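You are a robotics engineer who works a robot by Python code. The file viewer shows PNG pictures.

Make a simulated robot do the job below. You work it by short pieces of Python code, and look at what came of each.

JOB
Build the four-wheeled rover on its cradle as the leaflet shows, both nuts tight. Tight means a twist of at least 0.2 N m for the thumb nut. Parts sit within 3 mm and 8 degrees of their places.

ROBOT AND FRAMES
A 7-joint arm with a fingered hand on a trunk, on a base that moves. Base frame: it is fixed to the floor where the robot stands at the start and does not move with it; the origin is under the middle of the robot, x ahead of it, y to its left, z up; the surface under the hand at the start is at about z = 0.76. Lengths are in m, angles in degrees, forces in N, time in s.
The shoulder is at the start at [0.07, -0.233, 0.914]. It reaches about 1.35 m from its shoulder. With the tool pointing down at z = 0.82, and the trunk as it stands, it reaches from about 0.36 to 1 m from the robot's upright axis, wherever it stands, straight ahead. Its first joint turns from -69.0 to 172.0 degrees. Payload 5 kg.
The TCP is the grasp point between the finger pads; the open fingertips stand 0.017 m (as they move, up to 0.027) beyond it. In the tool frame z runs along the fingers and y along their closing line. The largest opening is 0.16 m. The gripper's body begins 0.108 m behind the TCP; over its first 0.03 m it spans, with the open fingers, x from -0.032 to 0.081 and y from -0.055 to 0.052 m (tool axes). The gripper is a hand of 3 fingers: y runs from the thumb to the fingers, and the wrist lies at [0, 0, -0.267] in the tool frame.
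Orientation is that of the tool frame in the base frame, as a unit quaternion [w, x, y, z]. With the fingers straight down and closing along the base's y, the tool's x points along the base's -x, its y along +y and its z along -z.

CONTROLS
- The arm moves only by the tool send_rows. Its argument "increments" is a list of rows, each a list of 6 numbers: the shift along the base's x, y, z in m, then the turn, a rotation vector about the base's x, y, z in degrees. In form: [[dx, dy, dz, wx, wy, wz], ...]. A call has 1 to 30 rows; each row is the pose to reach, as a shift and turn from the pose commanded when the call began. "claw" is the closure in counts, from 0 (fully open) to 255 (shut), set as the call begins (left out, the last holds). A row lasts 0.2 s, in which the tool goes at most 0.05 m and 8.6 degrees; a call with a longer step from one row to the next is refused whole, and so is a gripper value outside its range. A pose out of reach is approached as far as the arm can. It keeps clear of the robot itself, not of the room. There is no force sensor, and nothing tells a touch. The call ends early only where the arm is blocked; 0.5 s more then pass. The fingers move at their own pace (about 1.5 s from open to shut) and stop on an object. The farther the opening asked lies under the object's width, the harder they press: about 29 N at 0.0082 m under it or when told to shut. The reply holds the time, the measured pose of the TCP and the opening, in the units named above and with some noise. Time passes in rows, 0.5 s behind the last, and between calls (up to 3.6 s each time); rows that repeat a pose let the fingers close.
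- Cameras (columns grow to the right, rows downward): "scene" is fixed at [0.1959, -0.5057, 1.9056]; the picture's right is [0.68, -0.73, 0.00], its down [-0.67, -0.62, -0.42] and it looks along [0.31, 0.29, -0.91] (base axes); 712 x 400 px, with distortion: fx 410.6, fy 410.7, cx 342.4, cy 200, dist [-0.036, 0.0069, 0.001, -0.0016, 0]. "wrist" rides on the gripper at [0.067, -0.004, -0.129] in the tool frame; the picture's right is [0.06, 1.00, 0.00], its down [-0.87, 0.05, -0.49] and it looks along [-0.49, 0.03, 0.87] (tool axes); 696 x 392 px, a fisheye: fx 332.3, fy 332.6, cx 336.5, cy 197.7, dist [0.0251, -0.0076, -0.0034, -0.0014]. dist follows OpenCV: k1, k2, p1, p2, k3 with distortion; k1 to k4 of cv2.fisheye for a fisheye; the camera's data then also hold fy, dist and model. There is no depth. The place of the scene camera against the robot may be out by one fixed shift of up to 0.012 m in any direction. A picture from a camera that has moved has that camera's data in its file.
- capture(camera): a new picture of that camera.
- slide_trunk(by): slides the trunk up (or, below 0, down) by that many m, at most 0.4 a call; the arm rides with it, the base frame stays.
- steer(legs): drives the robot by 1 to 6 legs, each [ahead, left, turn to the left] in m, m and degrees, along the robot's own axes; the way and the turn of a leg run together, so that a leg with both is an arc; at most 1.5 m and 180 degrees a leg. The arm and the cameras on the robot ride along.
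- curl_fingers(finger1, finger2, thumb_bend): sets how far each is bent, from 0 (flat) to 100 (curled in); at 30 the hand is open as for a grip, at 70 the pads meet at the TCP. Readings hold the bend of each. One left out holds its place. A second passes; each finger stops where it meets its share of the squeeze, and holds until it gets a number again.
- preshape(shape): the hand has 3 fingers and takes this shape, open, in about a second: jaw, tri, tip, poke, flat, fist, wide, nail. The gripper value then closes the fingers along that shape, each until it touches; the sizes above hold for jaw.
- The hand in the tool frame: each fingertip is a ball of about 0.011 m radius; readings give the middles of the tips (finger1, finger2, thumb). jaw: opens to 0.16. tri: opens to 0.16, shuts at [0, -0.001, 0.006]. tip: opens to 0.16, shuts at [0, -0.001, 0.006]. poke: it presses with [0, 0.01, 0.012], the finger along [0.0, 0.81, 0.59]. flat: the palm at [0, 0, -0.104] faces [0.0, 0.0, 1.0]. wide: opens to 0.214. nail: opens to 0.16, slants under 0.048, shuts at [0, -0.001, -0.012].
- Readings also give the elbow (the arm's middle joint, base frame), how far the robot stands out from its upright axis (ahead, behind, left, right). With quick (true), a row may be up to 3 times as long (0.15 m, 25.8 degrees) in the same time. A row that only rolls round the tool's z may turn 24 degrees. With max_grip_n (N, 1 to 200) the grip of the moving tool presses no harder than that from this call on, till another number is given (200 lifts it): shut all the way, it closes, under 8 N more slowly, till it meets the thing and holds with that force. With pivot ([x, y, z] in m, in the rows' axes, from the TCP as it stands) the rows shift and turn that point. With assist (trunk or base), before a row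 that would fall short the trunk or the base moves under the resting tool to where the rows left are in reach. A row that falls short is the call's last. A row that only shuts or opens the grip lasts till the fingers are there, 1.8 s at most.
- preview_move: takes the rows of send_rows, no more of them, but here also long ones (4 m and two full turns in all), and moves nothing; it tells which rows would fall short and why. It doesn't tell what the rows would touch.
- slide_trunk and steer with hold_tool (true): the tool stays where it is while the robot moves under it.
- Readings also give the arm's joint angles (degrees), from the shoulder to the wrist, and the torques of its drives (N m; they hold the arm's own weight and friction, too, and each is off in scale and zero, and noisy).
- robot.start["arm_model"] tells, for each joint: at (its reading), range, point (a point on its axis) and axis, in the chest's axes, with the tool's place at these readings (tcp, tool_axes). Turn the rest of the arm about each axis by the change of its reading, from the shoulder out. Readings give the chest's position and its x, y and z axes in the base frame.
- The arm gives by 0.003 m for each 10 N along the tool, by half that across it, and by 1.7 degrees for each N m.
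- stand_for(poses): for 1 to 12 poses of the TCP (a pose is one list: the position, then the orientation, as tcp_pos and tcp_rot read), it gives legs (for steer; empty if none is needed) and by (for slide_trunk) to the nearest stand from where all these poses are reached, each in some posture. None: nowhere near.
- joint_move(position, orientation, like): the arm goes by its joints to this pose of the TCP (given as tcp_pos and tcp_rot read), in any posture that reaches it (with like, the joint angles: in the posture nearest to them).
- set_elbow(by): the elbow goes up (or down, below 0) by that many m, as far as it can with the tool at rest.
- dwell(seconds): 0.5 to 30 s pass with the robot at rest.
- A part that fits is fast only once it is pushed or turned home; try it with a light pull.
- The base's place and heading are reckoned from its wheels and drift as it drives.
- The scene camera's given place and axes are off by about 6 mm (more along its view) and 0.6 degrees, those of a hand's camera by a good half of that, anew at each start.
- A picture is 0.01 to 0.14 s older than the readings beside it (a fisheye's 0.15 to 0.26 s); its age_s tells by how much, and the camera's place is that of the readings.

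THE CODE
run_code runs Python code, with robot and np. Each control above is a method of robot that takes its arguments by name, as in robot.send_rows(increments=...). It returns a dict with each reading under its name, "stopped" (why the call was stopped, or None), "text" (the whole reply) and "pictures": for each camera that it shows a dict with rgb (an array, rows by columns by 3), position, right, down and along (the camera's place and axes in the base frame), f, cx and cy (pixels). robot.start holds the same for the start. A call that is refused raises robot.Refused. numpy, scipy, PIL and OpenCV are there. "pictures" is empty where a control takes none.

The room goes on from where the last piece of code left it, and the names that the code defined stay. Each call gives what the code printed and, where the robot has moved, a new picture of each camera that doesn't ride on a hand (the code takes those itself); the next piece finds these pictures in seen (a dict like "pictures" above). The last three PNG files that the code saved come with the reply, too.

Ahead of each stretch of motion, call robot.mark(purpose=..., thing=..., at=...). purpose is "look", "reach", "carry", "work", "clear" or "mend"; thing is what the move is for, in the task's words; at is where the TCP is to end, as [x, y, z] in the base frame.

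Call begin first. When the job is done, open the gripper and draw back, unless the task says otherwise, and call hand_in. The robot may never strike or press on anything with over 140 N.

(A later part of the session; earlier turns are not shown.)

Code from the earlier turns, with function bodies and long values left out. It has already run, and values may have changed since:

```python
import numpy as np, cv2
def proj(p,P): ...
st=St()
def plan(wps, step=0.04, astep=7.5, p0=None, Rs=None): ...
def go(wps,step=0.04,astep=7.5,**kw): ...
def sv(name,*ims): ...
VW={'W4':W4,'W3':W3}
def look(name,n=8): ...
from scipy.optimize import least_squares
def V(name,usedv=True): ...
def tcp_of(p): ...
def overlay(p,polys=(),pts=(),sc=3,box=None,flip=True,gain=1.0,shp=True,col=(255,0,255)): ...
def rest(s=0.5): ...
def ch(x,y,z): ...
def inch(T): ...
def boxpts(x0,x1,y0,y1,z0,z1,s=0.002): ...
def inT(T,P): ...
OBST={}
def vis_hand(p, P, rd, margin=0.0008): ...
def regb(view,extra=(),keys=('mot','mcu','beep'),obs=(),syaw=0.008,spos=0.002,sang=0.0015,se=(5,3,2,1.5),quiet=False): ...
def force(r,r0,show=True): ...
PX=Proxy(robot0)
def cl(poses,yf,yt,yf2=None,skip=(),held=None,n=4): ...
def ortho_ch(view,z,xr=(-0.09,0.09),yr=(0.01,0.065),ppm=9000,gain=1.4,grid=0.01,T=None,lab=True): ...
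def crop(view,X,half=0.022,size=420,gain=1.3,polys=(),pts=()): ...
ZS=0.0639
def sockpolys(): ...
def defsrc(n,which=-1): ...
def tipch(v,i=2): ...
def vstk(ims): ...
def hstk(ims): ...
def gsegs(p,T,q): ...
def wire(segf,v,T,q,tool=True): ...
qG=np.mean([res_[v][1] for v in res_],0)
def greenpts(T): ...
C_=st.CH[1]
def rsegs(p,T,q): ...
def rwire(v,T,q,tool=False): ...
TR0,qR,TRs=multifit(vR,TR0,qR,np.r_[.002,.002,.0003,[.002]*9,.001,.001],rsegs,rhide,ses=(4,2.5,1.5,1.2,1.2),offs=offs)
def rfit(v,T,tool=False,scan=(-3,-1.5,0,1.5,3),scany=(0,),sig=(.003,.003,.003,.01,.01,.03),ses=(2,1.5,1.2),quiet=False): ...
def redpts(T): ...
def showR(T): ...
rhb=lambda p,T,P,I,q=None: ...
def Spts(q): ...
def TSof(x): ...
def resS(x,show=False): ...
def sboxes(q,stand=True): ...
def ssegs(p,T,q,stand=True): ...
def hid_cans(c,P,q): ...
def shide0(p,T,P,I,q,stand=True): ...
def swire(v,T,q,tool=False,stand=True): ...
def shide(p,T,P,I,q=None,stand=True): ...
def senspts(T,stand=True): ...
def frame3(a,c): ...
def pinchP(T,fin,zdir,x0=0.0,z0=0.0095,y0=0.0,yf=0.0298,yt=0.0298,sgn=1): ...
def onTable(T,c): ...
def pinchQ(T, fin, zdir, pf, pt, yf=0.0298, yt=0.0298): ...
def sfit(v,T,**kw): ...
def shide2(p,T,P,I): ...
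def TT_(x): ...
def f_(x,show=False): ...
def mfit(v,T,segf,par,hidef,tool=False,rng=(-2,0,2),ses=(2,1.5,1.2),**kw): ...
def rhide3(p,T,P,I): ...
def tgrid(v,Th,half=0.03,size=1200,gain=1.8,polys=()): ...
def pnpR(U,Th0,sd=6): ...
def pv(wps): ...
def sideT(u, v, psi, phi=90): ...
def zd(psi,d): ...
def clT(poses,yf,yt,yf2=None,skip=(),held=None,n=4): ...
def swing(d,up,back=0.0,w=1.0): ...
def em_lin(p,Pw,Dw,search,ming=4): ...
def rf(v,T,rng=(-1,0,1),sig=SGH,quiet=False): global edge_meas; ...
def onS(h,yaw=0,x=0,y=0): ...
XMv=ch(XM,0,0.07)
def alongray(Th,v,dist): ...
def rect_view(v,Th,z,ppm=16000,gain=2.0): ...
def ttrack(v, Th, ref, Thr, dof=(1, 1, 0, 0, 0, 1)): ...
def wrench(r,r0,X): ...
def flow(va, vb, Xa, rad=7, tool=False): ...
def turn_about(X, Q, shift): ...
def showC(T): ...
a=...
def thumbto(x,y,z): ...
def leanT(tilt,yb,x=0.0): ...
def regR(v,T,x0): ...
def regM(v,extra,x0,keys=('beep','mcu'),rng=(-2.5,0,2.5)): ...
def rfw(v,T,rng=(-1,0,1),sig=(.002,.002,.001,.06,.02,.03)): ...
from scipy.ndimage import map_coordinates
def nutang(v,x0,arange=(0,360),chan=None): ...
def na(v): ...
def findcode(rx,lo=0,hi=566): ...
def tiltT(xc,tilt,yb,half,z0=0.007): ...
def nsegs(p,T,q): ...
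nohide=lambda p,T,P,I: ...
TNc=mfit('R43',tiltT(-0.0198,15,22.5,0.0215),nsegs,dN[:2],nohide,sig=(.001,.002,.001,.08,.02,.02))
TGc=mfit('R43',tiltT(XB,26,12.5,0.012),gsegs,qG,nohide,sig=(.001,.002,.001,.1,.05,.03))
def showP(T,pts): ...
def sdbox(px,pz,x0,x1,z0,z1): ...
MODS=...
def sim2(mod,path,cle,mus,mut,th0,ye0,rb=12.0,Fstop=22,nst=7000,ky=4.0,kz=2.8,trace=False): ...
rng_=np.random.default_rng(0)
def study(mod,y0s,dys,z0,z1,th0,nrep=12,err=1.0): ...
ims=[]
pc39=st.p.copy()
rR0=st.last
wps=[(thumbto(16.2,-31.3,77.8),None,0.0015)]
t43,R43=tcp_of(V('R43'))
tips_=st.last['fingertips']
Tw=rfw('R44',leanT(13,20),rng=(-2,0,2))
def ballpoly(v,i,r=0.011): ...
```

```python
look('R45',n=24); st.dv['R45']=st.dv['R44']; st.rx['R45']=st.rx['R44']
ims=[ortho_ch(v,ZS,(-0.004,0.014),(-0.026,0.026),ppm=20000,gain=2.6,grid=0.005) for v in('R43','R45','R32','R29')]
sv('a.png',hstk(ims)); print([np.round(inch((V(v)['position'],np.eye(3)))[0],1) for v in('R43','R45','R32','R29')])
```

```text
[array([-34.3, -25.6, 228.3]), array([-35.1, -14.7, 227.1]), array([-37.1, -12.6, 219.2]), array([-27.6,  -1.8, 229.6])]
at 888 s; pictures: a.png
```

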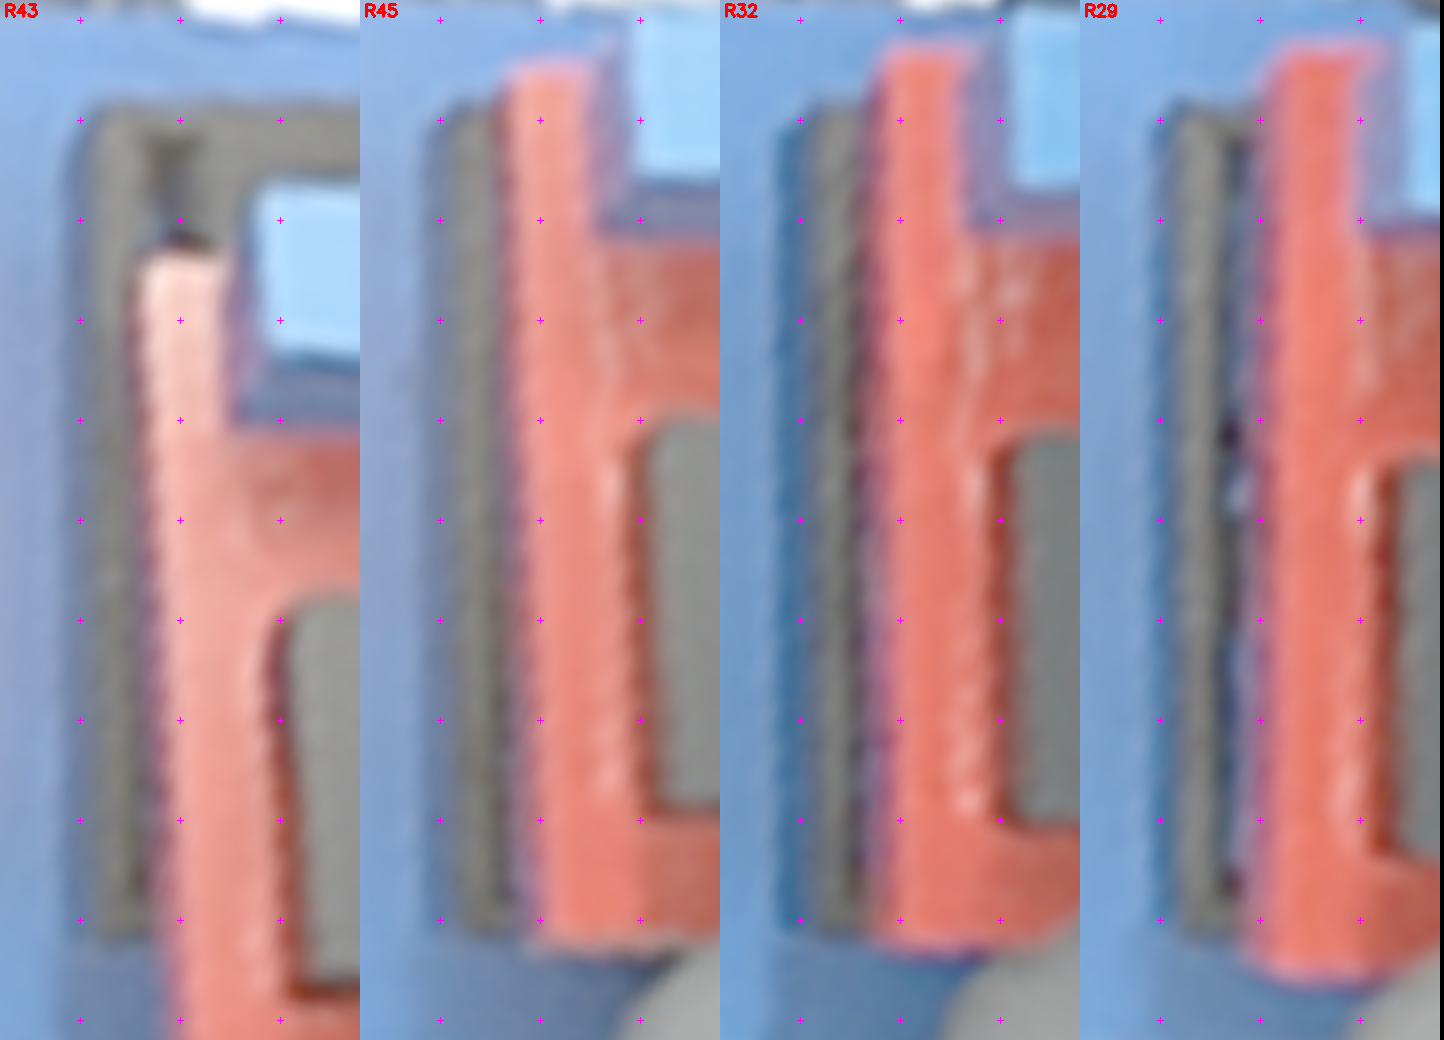

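```python
go([(st.p+C_@[0,0.0014,0.0004],None,0.0007)],quiet=True); force(st.last,rR0); print(st.last['fingertips']); look('R46',n=20)
regM('R46',[redpts(leanT(14,21)),redpts(onS(0)),OBST['nano'],OBST['green']],st.rx['R44']); tipch('R46',2)
Tw=rfw('R46',leanT(13,21.3),rng=(-2,0,2)); showC(Tw)
sv('a.png',hstk([crop('R46',XMv,0.035,750,gain=2.0,polys=pp) for pp in((),sockpolys()+rwire('R46',Tw,qR))]))
sv('b.png',hstk([ortho_ch(v,ZS,(-0.004,0.024),(-0.026,0.026),ppm=20000,gain=2.6,grid=0.005) for v in('R45','R46')]))
```

```text
F(chassis axes) [-0.3  2.8  0.2] resid [ 0.3   0.71 -0.26 -0.12  0.05  0.05 -0.04]
[[0.0154, 0.0617, 0.0062], [-0.0156, 0.0712, 0.0055], [-0.0006, -0.0283, 0.0064]]
 regb R46 n 247 / 276 med 0.16 dv [-3.9  0.4 -3.1] [ 0.03 -0.53  0.04  1.43]
  tip 2 in chassis [ 15.6 -29.7  77.8] [-0.0006, -0.0283, 0.0064]
  in tool [ 5.3 -2.8 26.6] yaw -16.9 up [ 9.1 19.8]
 part in chassis (array([15.7, -1.6, 62.8]), array([-11.21,  -0.03,  -0.26]))
{'p1': [27.3, 15.8, 59.1], 'p3': [4.4, 15.9, 59.1], 'p2': [27.1, -19.2, 66.0], 'p4': [4.2, -19.1, 66.0], 'bpp': [29.8, 20.3, 65.5], 'bmp': [1.8, 20.4, 65.5], 'bpm': [29.6, -20.9, 73.7], 'bmm': [1.6, -20.8, 73.7], 'tpp': [26.8, 22.1, 79.6], 'com': [15.7, 2.1, 73.0]}
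at 889 s; pictures: scene, a.png, b.png
```

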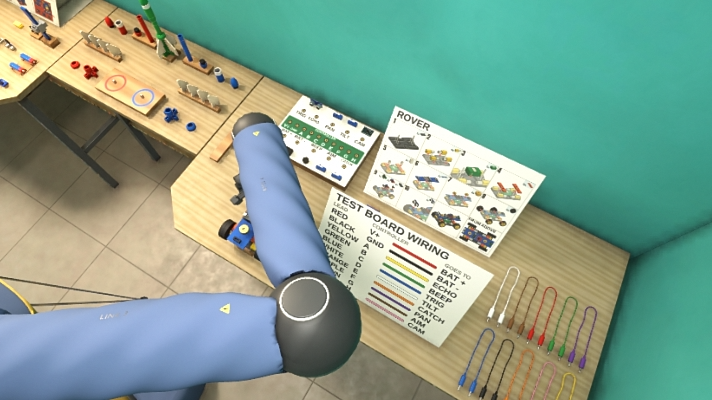

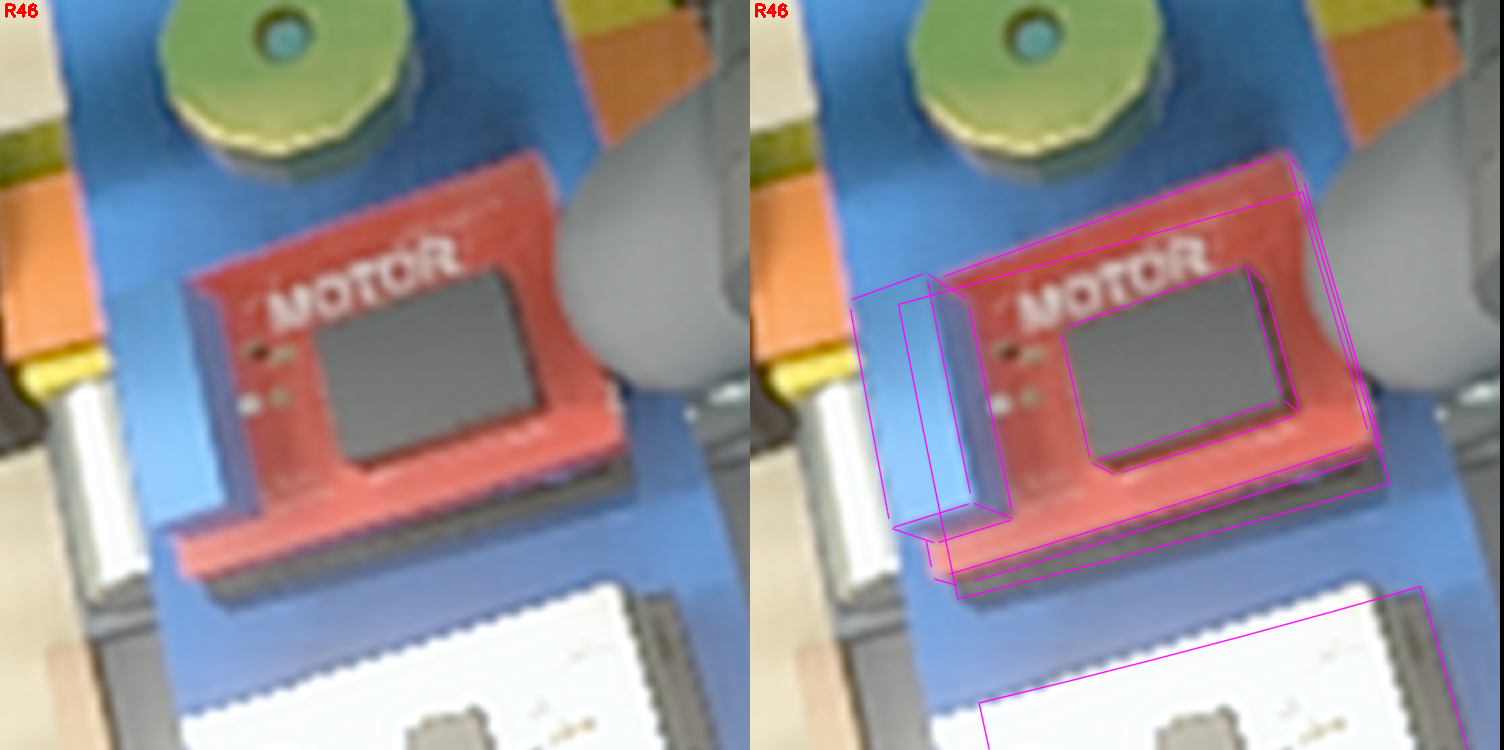

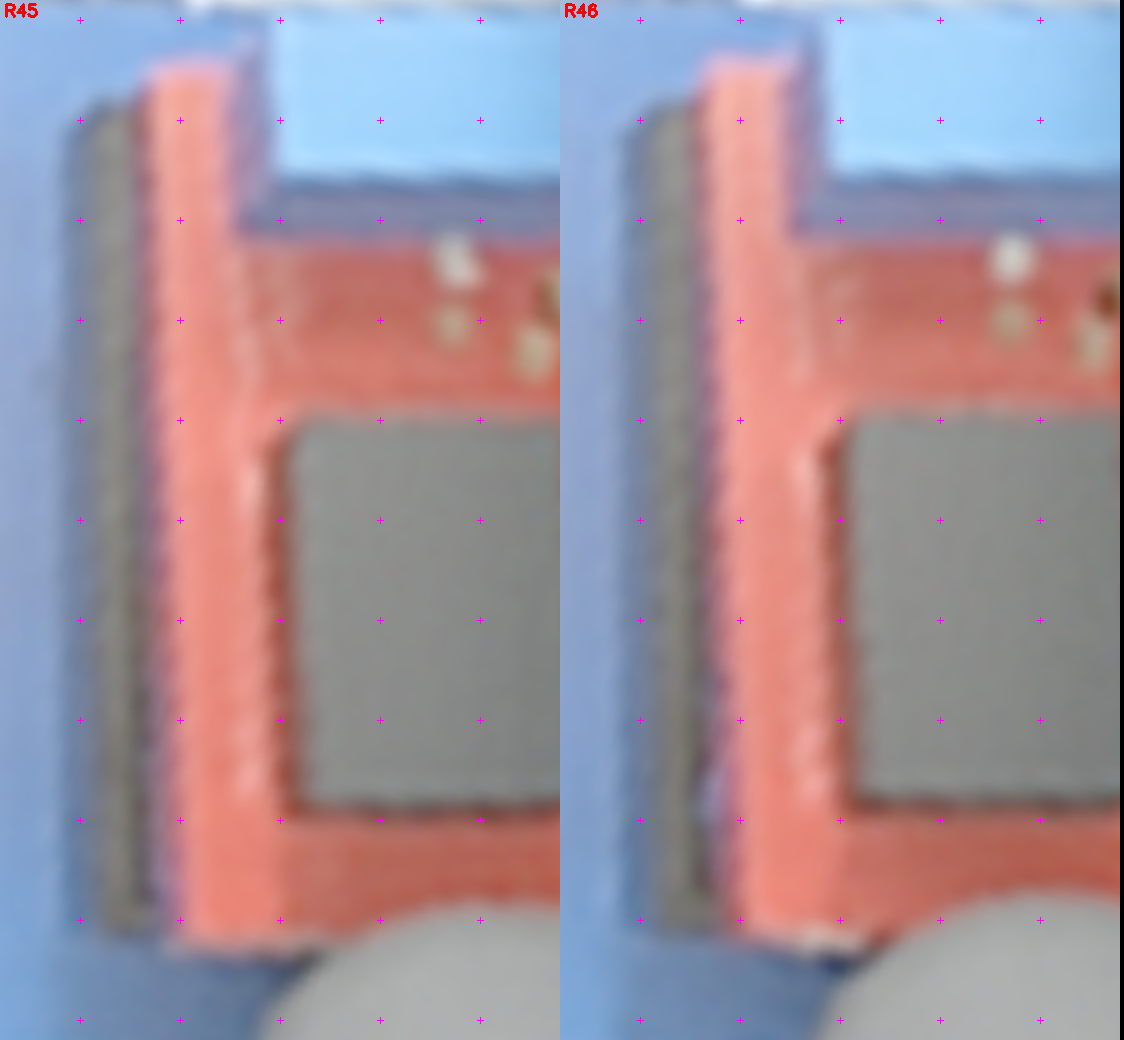

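```python
regb('R46',[redpts(leanT(14,21)),redpts(onS(0)),OBST['nano'],OBST['green']],keys=('beep','mcu'),x0=st.rx['R44'],se=(1.5,1.2))
thT=np.array([0.0001,-0.0285,0.0056])
def thch(v):
    t,Rv_=tcp_of(V(v)); X=inch((t+Rv_@thT,Rv_))[0]; print('  thumb in chassis',X); return X
th39=thch('R46')+[0,0.4,0]; pc39=st.p.copy()
OBST['red']=np.r_[redpts(leanT(18.5,21.2)),redpts(leanT(10,21))]
wps=[(thumbto(16,-33,77.8),None,0.002),(thumbto(15.8,-33.5,90),None,0.008),(thumbto(15.2,-23,101),None,0.012),(thumbto(14.5,-6,101.5),None,0.012),(thumbto(14.5,0.5,99.5),None,0.007)]
t46,R46=tcp_of(V('R46')); tips_=st.last['fingertips']
c_=cl(plan([(w_[0]+t46-pc39,None,0.002) for w_ in wps],p0=t46,Rs=R46)[2:],tips_[0][1],0.0285,yf2=tips_[1][1],n=4); print(c_)
if c_[0][1]>0.8:
    PX.mark(purpose='reach',thing='red motor driver module, thumb over its heatsink',at=wps[-1][0].tolist())
    go(wps,quiet=True); rest(); force(st.last,rR0); look('R47',n=14); rP=st.last
    regM('R47',[OBST['red'],redpts(onS(0)),OBST['nano'],OBST['green']],st.rx['R44']); thch('R47')
    Tw=rfw('R47',leanT(14,21.3),rng=(-2,0,2)); showC(Tw)
    sv('a.png',hstk([crop('R47',XMv,0.035,750,gain=2.0,polys=pp) for pp in((),sockpolys()+rwire('R47',Tw,qR))]))
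```

```text
regb R46 n 187 / 276 med 0.14 dv [-2.6  0.4 -2.9] [ 0.03 -0.54  0.04  1.43]
  thumb in chassis [ 16.3 -29.9  78.8]
[('red', 3.2, 'thtip'), ('sock', 8.9, 'thtip'), ('pcb', 13.6, 'thtip'), ('nano', 19.5, 'thtip')]
  F(chassis axes) [ 0.1 -0.1  0.9] resid [ 0.74 -0.28 -0.42 -0.07  0.01  0.02 -0.08]
 regb R47 n 254 / 264 med 0.18 dv [-4.5  0.1 -1.8] [ 0.04 -0.57  0.04  1.51]
  thumb in chassis [12.6 -0.5 98.8]
  in tool [ -7.1 -32.7  41.4] yaw -16.9 up [ 9.3 20.8]
 part in chassis (array([16.8, -2.9, 61.6]), array([-15.4 ,  -1.42,  -0.32]))
{'p1': [28.5, 14.1, 56.9], 'p3': [5.6, 14.2, 56.3], 'p2': [28.1, -20.2, 66.3], 'p4': [5.2, -20.1, 65.8], 'bpp': [30.9, 19.1, 63.0], 'bmp': [2.9, 19.2, 62.3], 'bpm': [30.4, -21.4, 74.2], 'bmm': [2.4, -21.3, 73.5], 'tpp': [27.6, 21.9, 76.8], 'com': [16.6, 1.4, 71.5]}
at 892 s; pictures: scene, a.png
```

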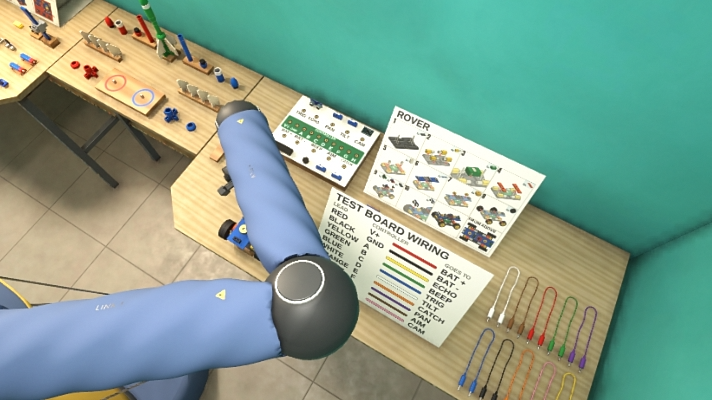

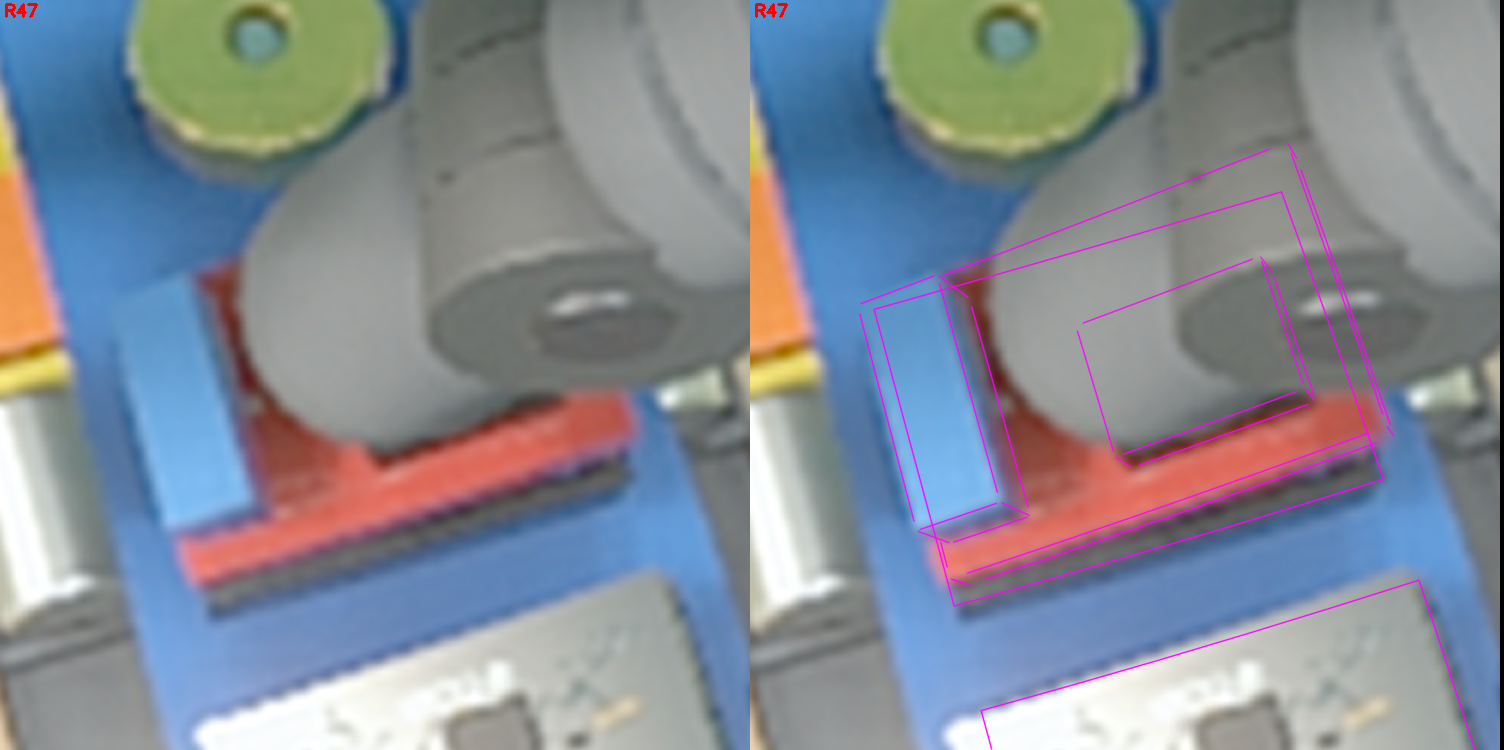

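```python
ims=[ortho_ch(k,ZS,xr=(-0.002,0.035),yr=(-0.024,0.024),ppm=13000,gain=2.6,grid=0.005) for k in('Q5b','Q15','Q17b','Q21b','R37','N21')]
sv('a.png',vstk([hstk(ims[:3]),hstk(ims[3:])]))
sv('b.png',vstk([hstk([overlay(V(v),sc=3,box=(230,60,450,280),gain=1.8) for v in vv]) for vv in(('R11','R12'),('R13','R14'))]))
```

```text
at 892 s; pictures: a.png, b.png
```

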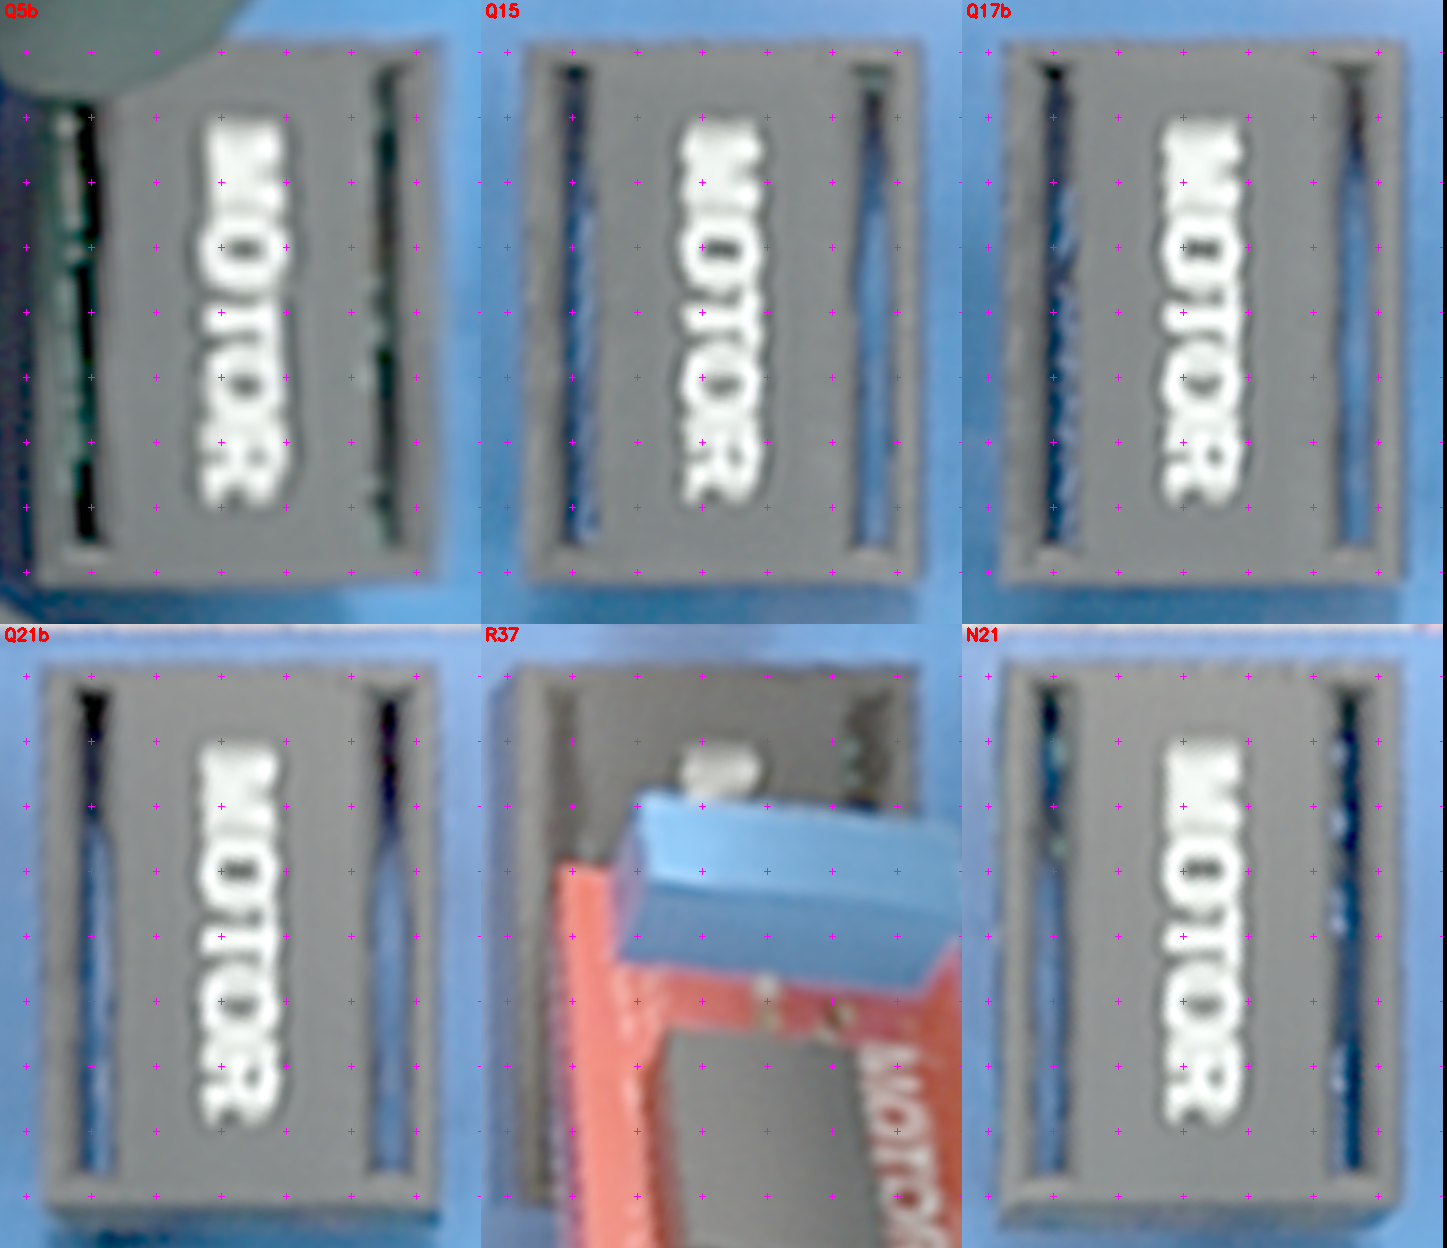

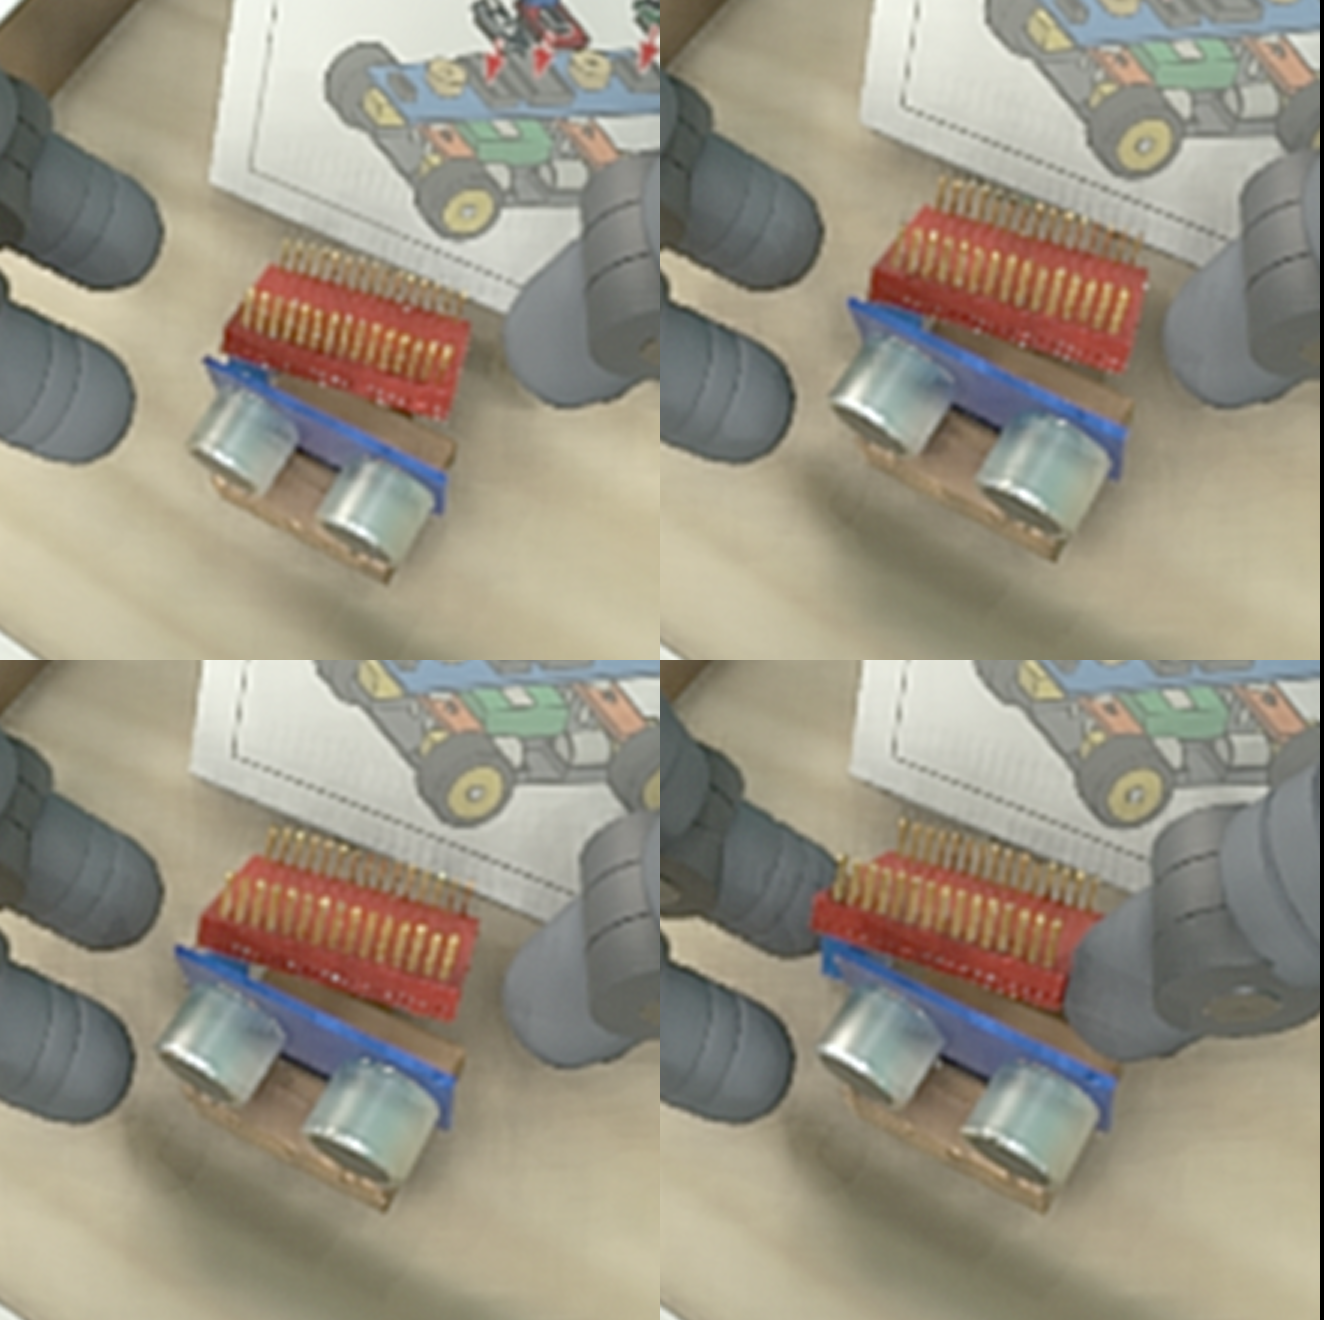

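```python
s_=defsrc('sim2').replace("trace=False):","trace=False,gate=None):").replace("tr=[]\n","tr=[]; eng=np.zeros(n); on=np.zeros(n,bool)\n").replace("Fz=np.interp(-z,[0,1,3,4,5.5,7],[0,4,6,11,14,14])-0.05;","on|=(abs(th)<np.radians(gate)) if gate is not None else True; eng=np.minimum(eng+on*0.01,1); Fz=eng*np.interp(-z,[0,1,3,4,5.5,7],[0,4,6,11,14,14])-0.05;")
exec(s_)
def study(mod,y0s,dys,z0,z1,th0,nrep=12,err=1.0,gate=(4,9.5),ua=2,ub=2,short=(0.05,0.8)):
    G=[(a,b) for a in y0s for b in dys]; n=len(G)*nrep; Y0=np.repeat([g[0] for g in G],nrep)+np.tile(np.linspace(-err,err,nrep),len(G)); DY=np.repeat([g[1] for g in G],nrep)
    T_=lambda a,b:np.tile(rng_.uniform(a,b,nrep),len(G)); cle,mus,mut=T_(0.6,1.0),T_(0.2,0.8),T_(0.6,1.2); M=MODS[mod]
    ye=M['Lp']+cle+(M['L']-M['Lp'])/np.cos(np.radians(th0))-T_(*short)
    path=lambda u:(Y0+DY*np.clip((u*(z0-z1)-ua)/(z0-z1-ua-ub),0,1),z0+(z1-z0)*u+0*Y0)
    r=sim2(mod,path,cle,mus,mut,th0,ye,gate=None if gate is None else T_(*gate)); ok=r['ok'].reshape(len(y0s),len(dys),nrep); F=r['F'].reshape(ok.shape); Fy=r['Fy'].reshape(ok.shape)
    print(mod,'dy',dys)
    for i,a in enumerate(y0s): print('%5.1f'%a,'  '.join('%2d/%d F%2.0f Fy%+3.0f'%(ok[i,j].sum(),nrep,F[i,j].mean(),Fy[i,j].mean()) for j in range(len(dys))))
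    return r
r_=study('red',[-4,-2,0,1.5,3],[0,-1,-2,-3,-4],29,15,10.4,ua=3)
r_=study('green',[4,6,8,10],[0,-2,-4,-6,-8],31,16,18.6,ua=3)
r_=study('green',[-10,-7,-4,-2,0,2],[2,0,-2,-4,-6],31,14,18.6,ua=3)
```

```text
red dy [0, -1, -2, -3, -4]
 -4.0  4/12 F21 Fy +9   4/12 F21 Fy +7   4/12 F21 Fy +5   4/12 F22 Fy +3   0/12 F22 Fy +2
 -2.0  6/12 F21 Fy +8   8/12 F20 Fy +6  10/12 F20 Fy +4   9/12 F20 Fy +3   3/12 F21 Fy -2
  0.0  9/12 F19 Fy +6  12/12 F18 Fy +5  12/12 F17 Fy +3  11/12 F18 Fy +2  10/12 F19 Fy -4
  1.5 11/12 F18 Fy +4  11/12 F17 Fy +2  11/12 F16 Fy +1   9/12 F17 Fy -1  10/12 F18 Fy -4
  3.0 11/12 F18 Fy +3  10/12 F17 Fy +0   8/12 F18 Fy -2   9/12 F17 Fy -4   8/12 F19 Fy -5
green dy [0, -2, -4, -6, -8]
  4.0  0/12 F22 Fy+10   1/12 F22 Fy +6  12/12 F18 Fy +4  12/12 F15 Fy -2  12/12 F15 Fy -2
  6.0  0/12 F22 Fy +8   1/12 F22 Fy +5  12/12 F18 Fy +3  12/12 F16 Fy -2  12/12 F15 Fy -2
  8.0  0/12 F22 Fy +8   0/12 F22 Fy +5  12/12 F21 Fy -0  12/12 F17 Fy -5  12/12 F16 Fy -4
 10.0  0/12 F22 Fy +7   0/12 F22 Fy +5   2/12 F22 Fy -3  10/12 F19 Fy -7  11/12 F18 Fy -7
green dy [2, 0, -2, -4, -6]
-10.0  0/12 F17 Fy +5   1/12 F16 Fy +4   0/12 F15 Fy +5   0/12 F13 Fy +6   0/12 F 9 Fy +5
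 -7.0  0/12 F22 Fy+11   0/12 F19 Fy +4   0/12 F17 Fy +2   0/12 F15 Fy +2   0/12 F14 Fy +3
 -4.0  0/12 F22 Fy+10   0/12 F22 Fy +8   0/12 F21 Fy +6   0/12 F19 Fy +2   0/12 F16 Fy -1
 -2.0  0/12 F22 Fy+10   0/12 F22 Fy +7   0/12 F22 Fy +5   4/12 F20 Fy +5   0/12 F19 Fy -0
  0.0  0/12 F22 Fy+10   0/12 F22 Fy +8   0/12 F22 Fy +4  10/12 F20 Fy +2   7/12 F18 Fy +0
  2.0  0/12 F22 Fy+10   0/12 F22 Fy +8   0/12 F22 Fy +4  10/12 F20 Fy +2  10/12 F17 Fy -2
at 892 s; pictures: none, as the robot has not moved
```

```python
print(defsrc('corr'))
NUTS=np.array([[-54.8,-0.3],[53.3,0.7]])
def nutfit2(v,x0,thr=0):
    p=V(v); g=p['rgb'].astype(float); g=g[...,1]*0.5+g[...,0]*0.5-g[...,2]*0.35
    A=np.radians(np.arange(0,360,2.0)); rr=np.arange(0.0095,0.0165,0.00005); c=np.array(x0,float)/1000
    for it in range(4):
        P=st.CH[0]+np.stack([c[0]+np.cos(A)[:,None]*rr,c[1]+np.sin(A)[:,None]*rr,np.full((len(A),len(rr)),0.0707)],-1).reshape(-1,3)@C_.T; uv=proj(p,P)
        s=map_coordinates(g,[uv[:,1],uv[:,0]],order=3,mode='nearest').reshape(len(A),len(rr)); ins=((uv[:,0]>2)&(uv[:,0]<693)&(uv[:,1]>2)&(uv[:,1]<389)).reshape(len(A),len(rr)).all(1)
        d=-np.gradient(s,axis=1); k=d.argmax(1); R_=rr[k]; ok=ins&(k>3)&(k<len(rr)-4)&vis_hand(p,P.reshape(len(A),len(rr),3)[:,70],VW[v]['rd'],0.003)
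        if ok.sum()<30: return None
        M=np.c_[np.ones(len(A)),np.cos(A),np.sin(A),np.cos(12*A),np.sin(12*A)][ok]
        co=least_squares(lambda q:np.r_[(M@q-R_[ok]*1000),(q[0]-12.7)*1.5],[12.7,0,0,0,0],loss='cauchy',f_scale=0.15).x; c=c+co[1:3]/1000
    return c*1000,co[0],np.degrees(np.arctan2(co[4],co[3]))/12%30,int(ok.sum())
for v in('R43','R45','R46','R47'): print(v,[None if (a:=nutfit2(v,n_)) is None else (np.round(a[0],1).tolist(),round(a[1],2),round(a[2],1),a[3]) for n_ in NUTS])
sv('a.png',hstk([ortho_ch(v,ZS,(-0.004,0.024),(-0.026,0.026),ppm=20000,gain=2.6,grid=0.005) for v in('R45','R47')]))
```

```text
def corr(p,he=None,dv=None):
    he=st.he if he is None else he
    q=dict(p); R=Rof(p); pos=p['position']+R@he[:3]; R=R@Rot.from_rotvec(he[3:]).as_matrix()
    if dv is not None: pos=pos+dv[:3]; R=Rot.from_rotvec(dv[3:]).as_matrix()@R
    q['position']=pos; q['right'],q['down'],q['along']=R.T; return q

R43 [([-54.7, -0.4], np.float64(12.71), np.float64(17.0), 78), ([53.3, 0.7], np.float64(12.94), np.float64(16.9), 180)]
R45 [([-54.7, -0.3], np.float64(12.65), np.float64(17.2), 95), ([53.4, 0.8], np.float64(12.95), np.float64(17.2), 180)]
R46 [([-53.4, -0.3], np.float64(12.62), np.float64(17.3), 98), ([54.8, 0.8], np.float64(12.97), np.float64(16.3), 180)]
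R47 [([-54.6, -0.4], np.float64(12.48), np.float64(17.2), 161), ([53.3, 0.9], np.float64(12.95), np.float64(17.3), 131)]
at 892 s; pictures: a.png
```

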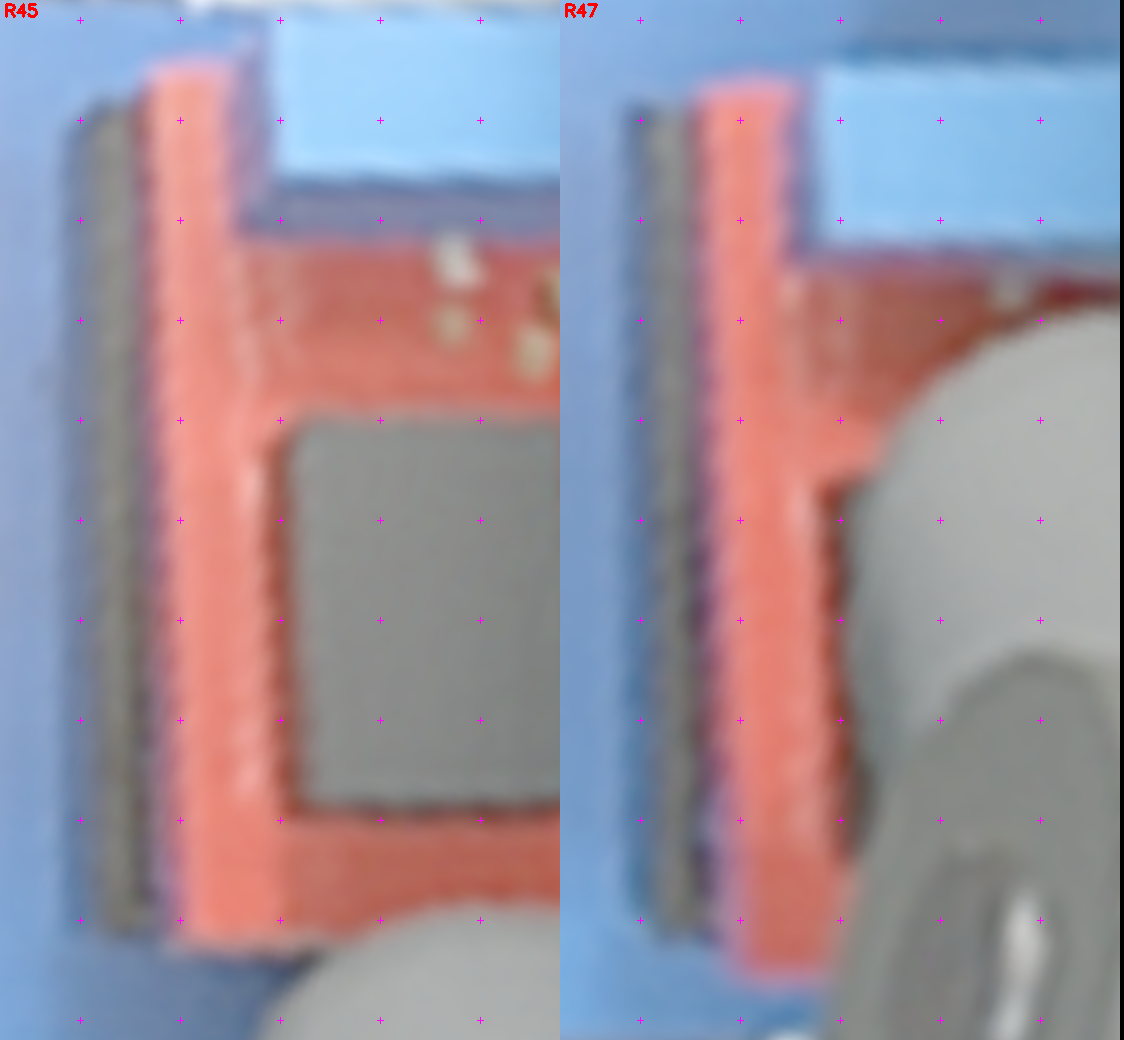

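```python
th39=thch('R47').copy(); pc39=st.p.copy()
PX.mark(purpose='work',thing='red motor driver module, pressed home with the thumb',at=thumbto(14.2,-1.2,87.5).tolist())
go([(thumbto(14.0,0.3,93),None,0.003),(thumbto(14.0,0.3,88.3),None,0.0012)],quiet=True); force(st.last,rP); print(st.last['fingertips']); look('R48',n=12)
def regN(v,prev_,extra):
    regb(v,extra,keys=('beep','mcu'),x0=st.rx[prev_],se=(3,2,1.5,1.2),quiet=True)
    for it in range(2):
        A=[nutfit2(v,n_) for n_ in NUTS]; d=[n_-a[0] for a,n_ in zip(A,NUTS) if a is not None and a[3]>55]
        if d: e=np.r_[np.mean(d,0),0]/1000; st.dv[v][:3]+=C_@e; st.rx[v]=st.rx[v].copy(); st.rx[v][:3]+=C_@e
    print(' reg',v,np.round(C_.T@st.rx[v][:3]*1000,1),round(np.degrees(st.rx[v][6]),2),[None if a is None else (np.round(a[0],1).tolist(),round(float(a[2]),1),a[3]) for a in A])
XTR=lambda:[OBST['red'],OBST['nano'],OBST['green']]
regN('R48','R47',XTR()); thch('R48'); TRseat=onS(-0.0069)
sv('a.png',hstk([crop(v,XMv,0.03,750,gain=2.0,polys=rwire(v,TRseat,qR) if v=='R48' else ()) for v in('R47','R48')]))
sv('b.png',hstk([ortho_ch(v,ZS,(-0.004,0.018),(-0.026,0.026),ppm=20000,gain=2.6,grid=0.005) for v in('R47','R48')]))
```

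```text
thumb in chassis [12.6 -0.5 98.8]
  F(chassis axes) [  1.3   0.8 -11. ] resid [ 0.22  0.27 -0.23 -0.31  0.03  0.07  0.04]
[[0.0154, 0.0617, 0.0062], [-0.0156, 0.0712, 0.0055], [0.0001, -0.0263, 0.0045]]
 reg R48 [-2.4  0.9 -2.3] 1.49 [([-54.8, -0.4], 17.8, 141), ([53.3, 0.8], 15.4, 121)]
  thumb in chassis [14.7  0.1 93.3]
at 894 s; pictures: scene, a.png, b.png
```

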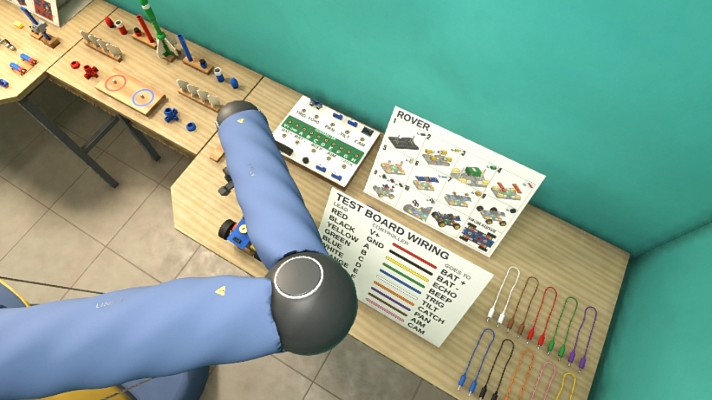

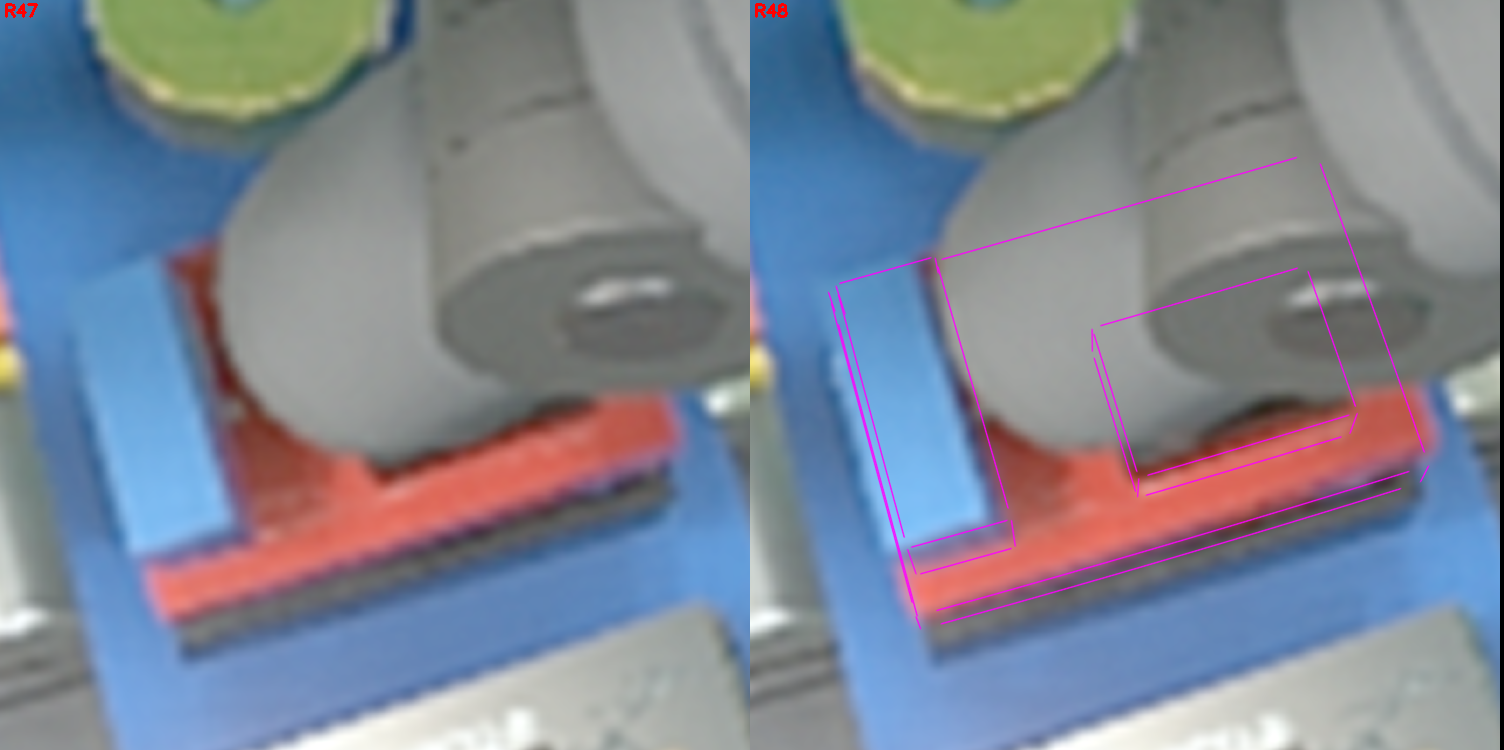

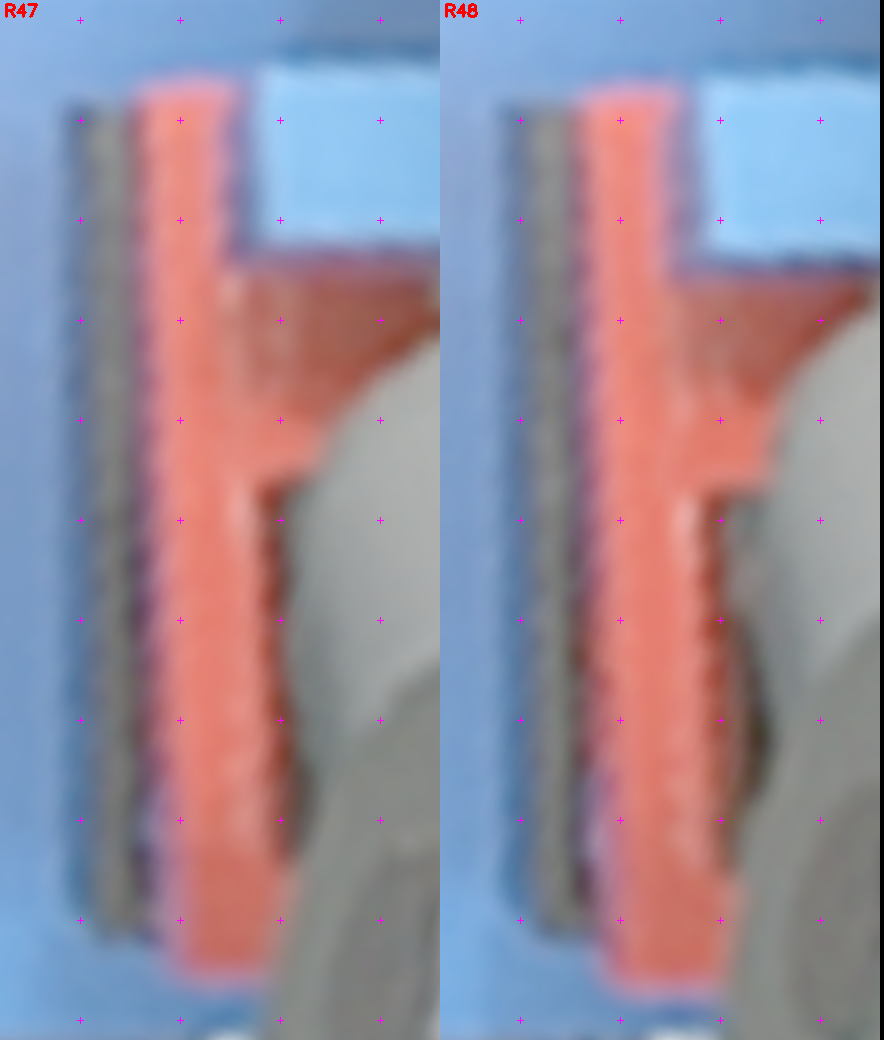

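```python
p0_=st.p.copy()
for k in (1,2,3):
    go([(p0_+C_@[0,0.001*k,0],None,0.0011)],quiet=True); F_=C_.T@force(st.last,rP)
    if F_[2]>-6.5 or F_[1]>8: break
print(k,st.last['fingertips']); look('R49',n=12); regN('R49','R48',XTR()); thch('R49')
sv('a.png',hstk([crop(v,XMv,0.03,750,gain=2.0,polys=rwire(v,TRseat,qR) if v=='R49' else ()) for v in('R48','R49')]))
sv('b.png',hstk([ortho_ch(v,ZS,(-0.004,0.018),(-0.026,0.026),ppm=20000,gain=2.6,grid=0.005) for v in('R47','R48','R49')]))
```

```text
F(chassis axes) [  1.    0.5 -11.4] resid [ 0.45  0.95 -0.31  0.18  0.06 -0.    0.02]
  F(chassis axes) [-0.5  1.7 -7.1] resid [ 0.14  1.21 -0.13  0.28  0.07 -0.02  0.02]
  F(chassis axes) [ 0.5  0.3 -5.2] resid [ 0.46  0.83 -0.24  0.49  0.05 -0.07  0.1 ]
3 [[0.0154, 0.0617, 0.0062], [-0.0156, 0.0712, 0.0055], [0.0005, -0.0228, 0.0068]]
 reg R49 [-2.7 -2.4 -0.2] 1.35 [([-54.5, -0.5], 17.0, 143), ([53.3, 0.9], 16.8, 99)]
  thumb in chassis [15.2  2.8 92.6]
at 896 s; pictures: scene, a.png, b.png
```

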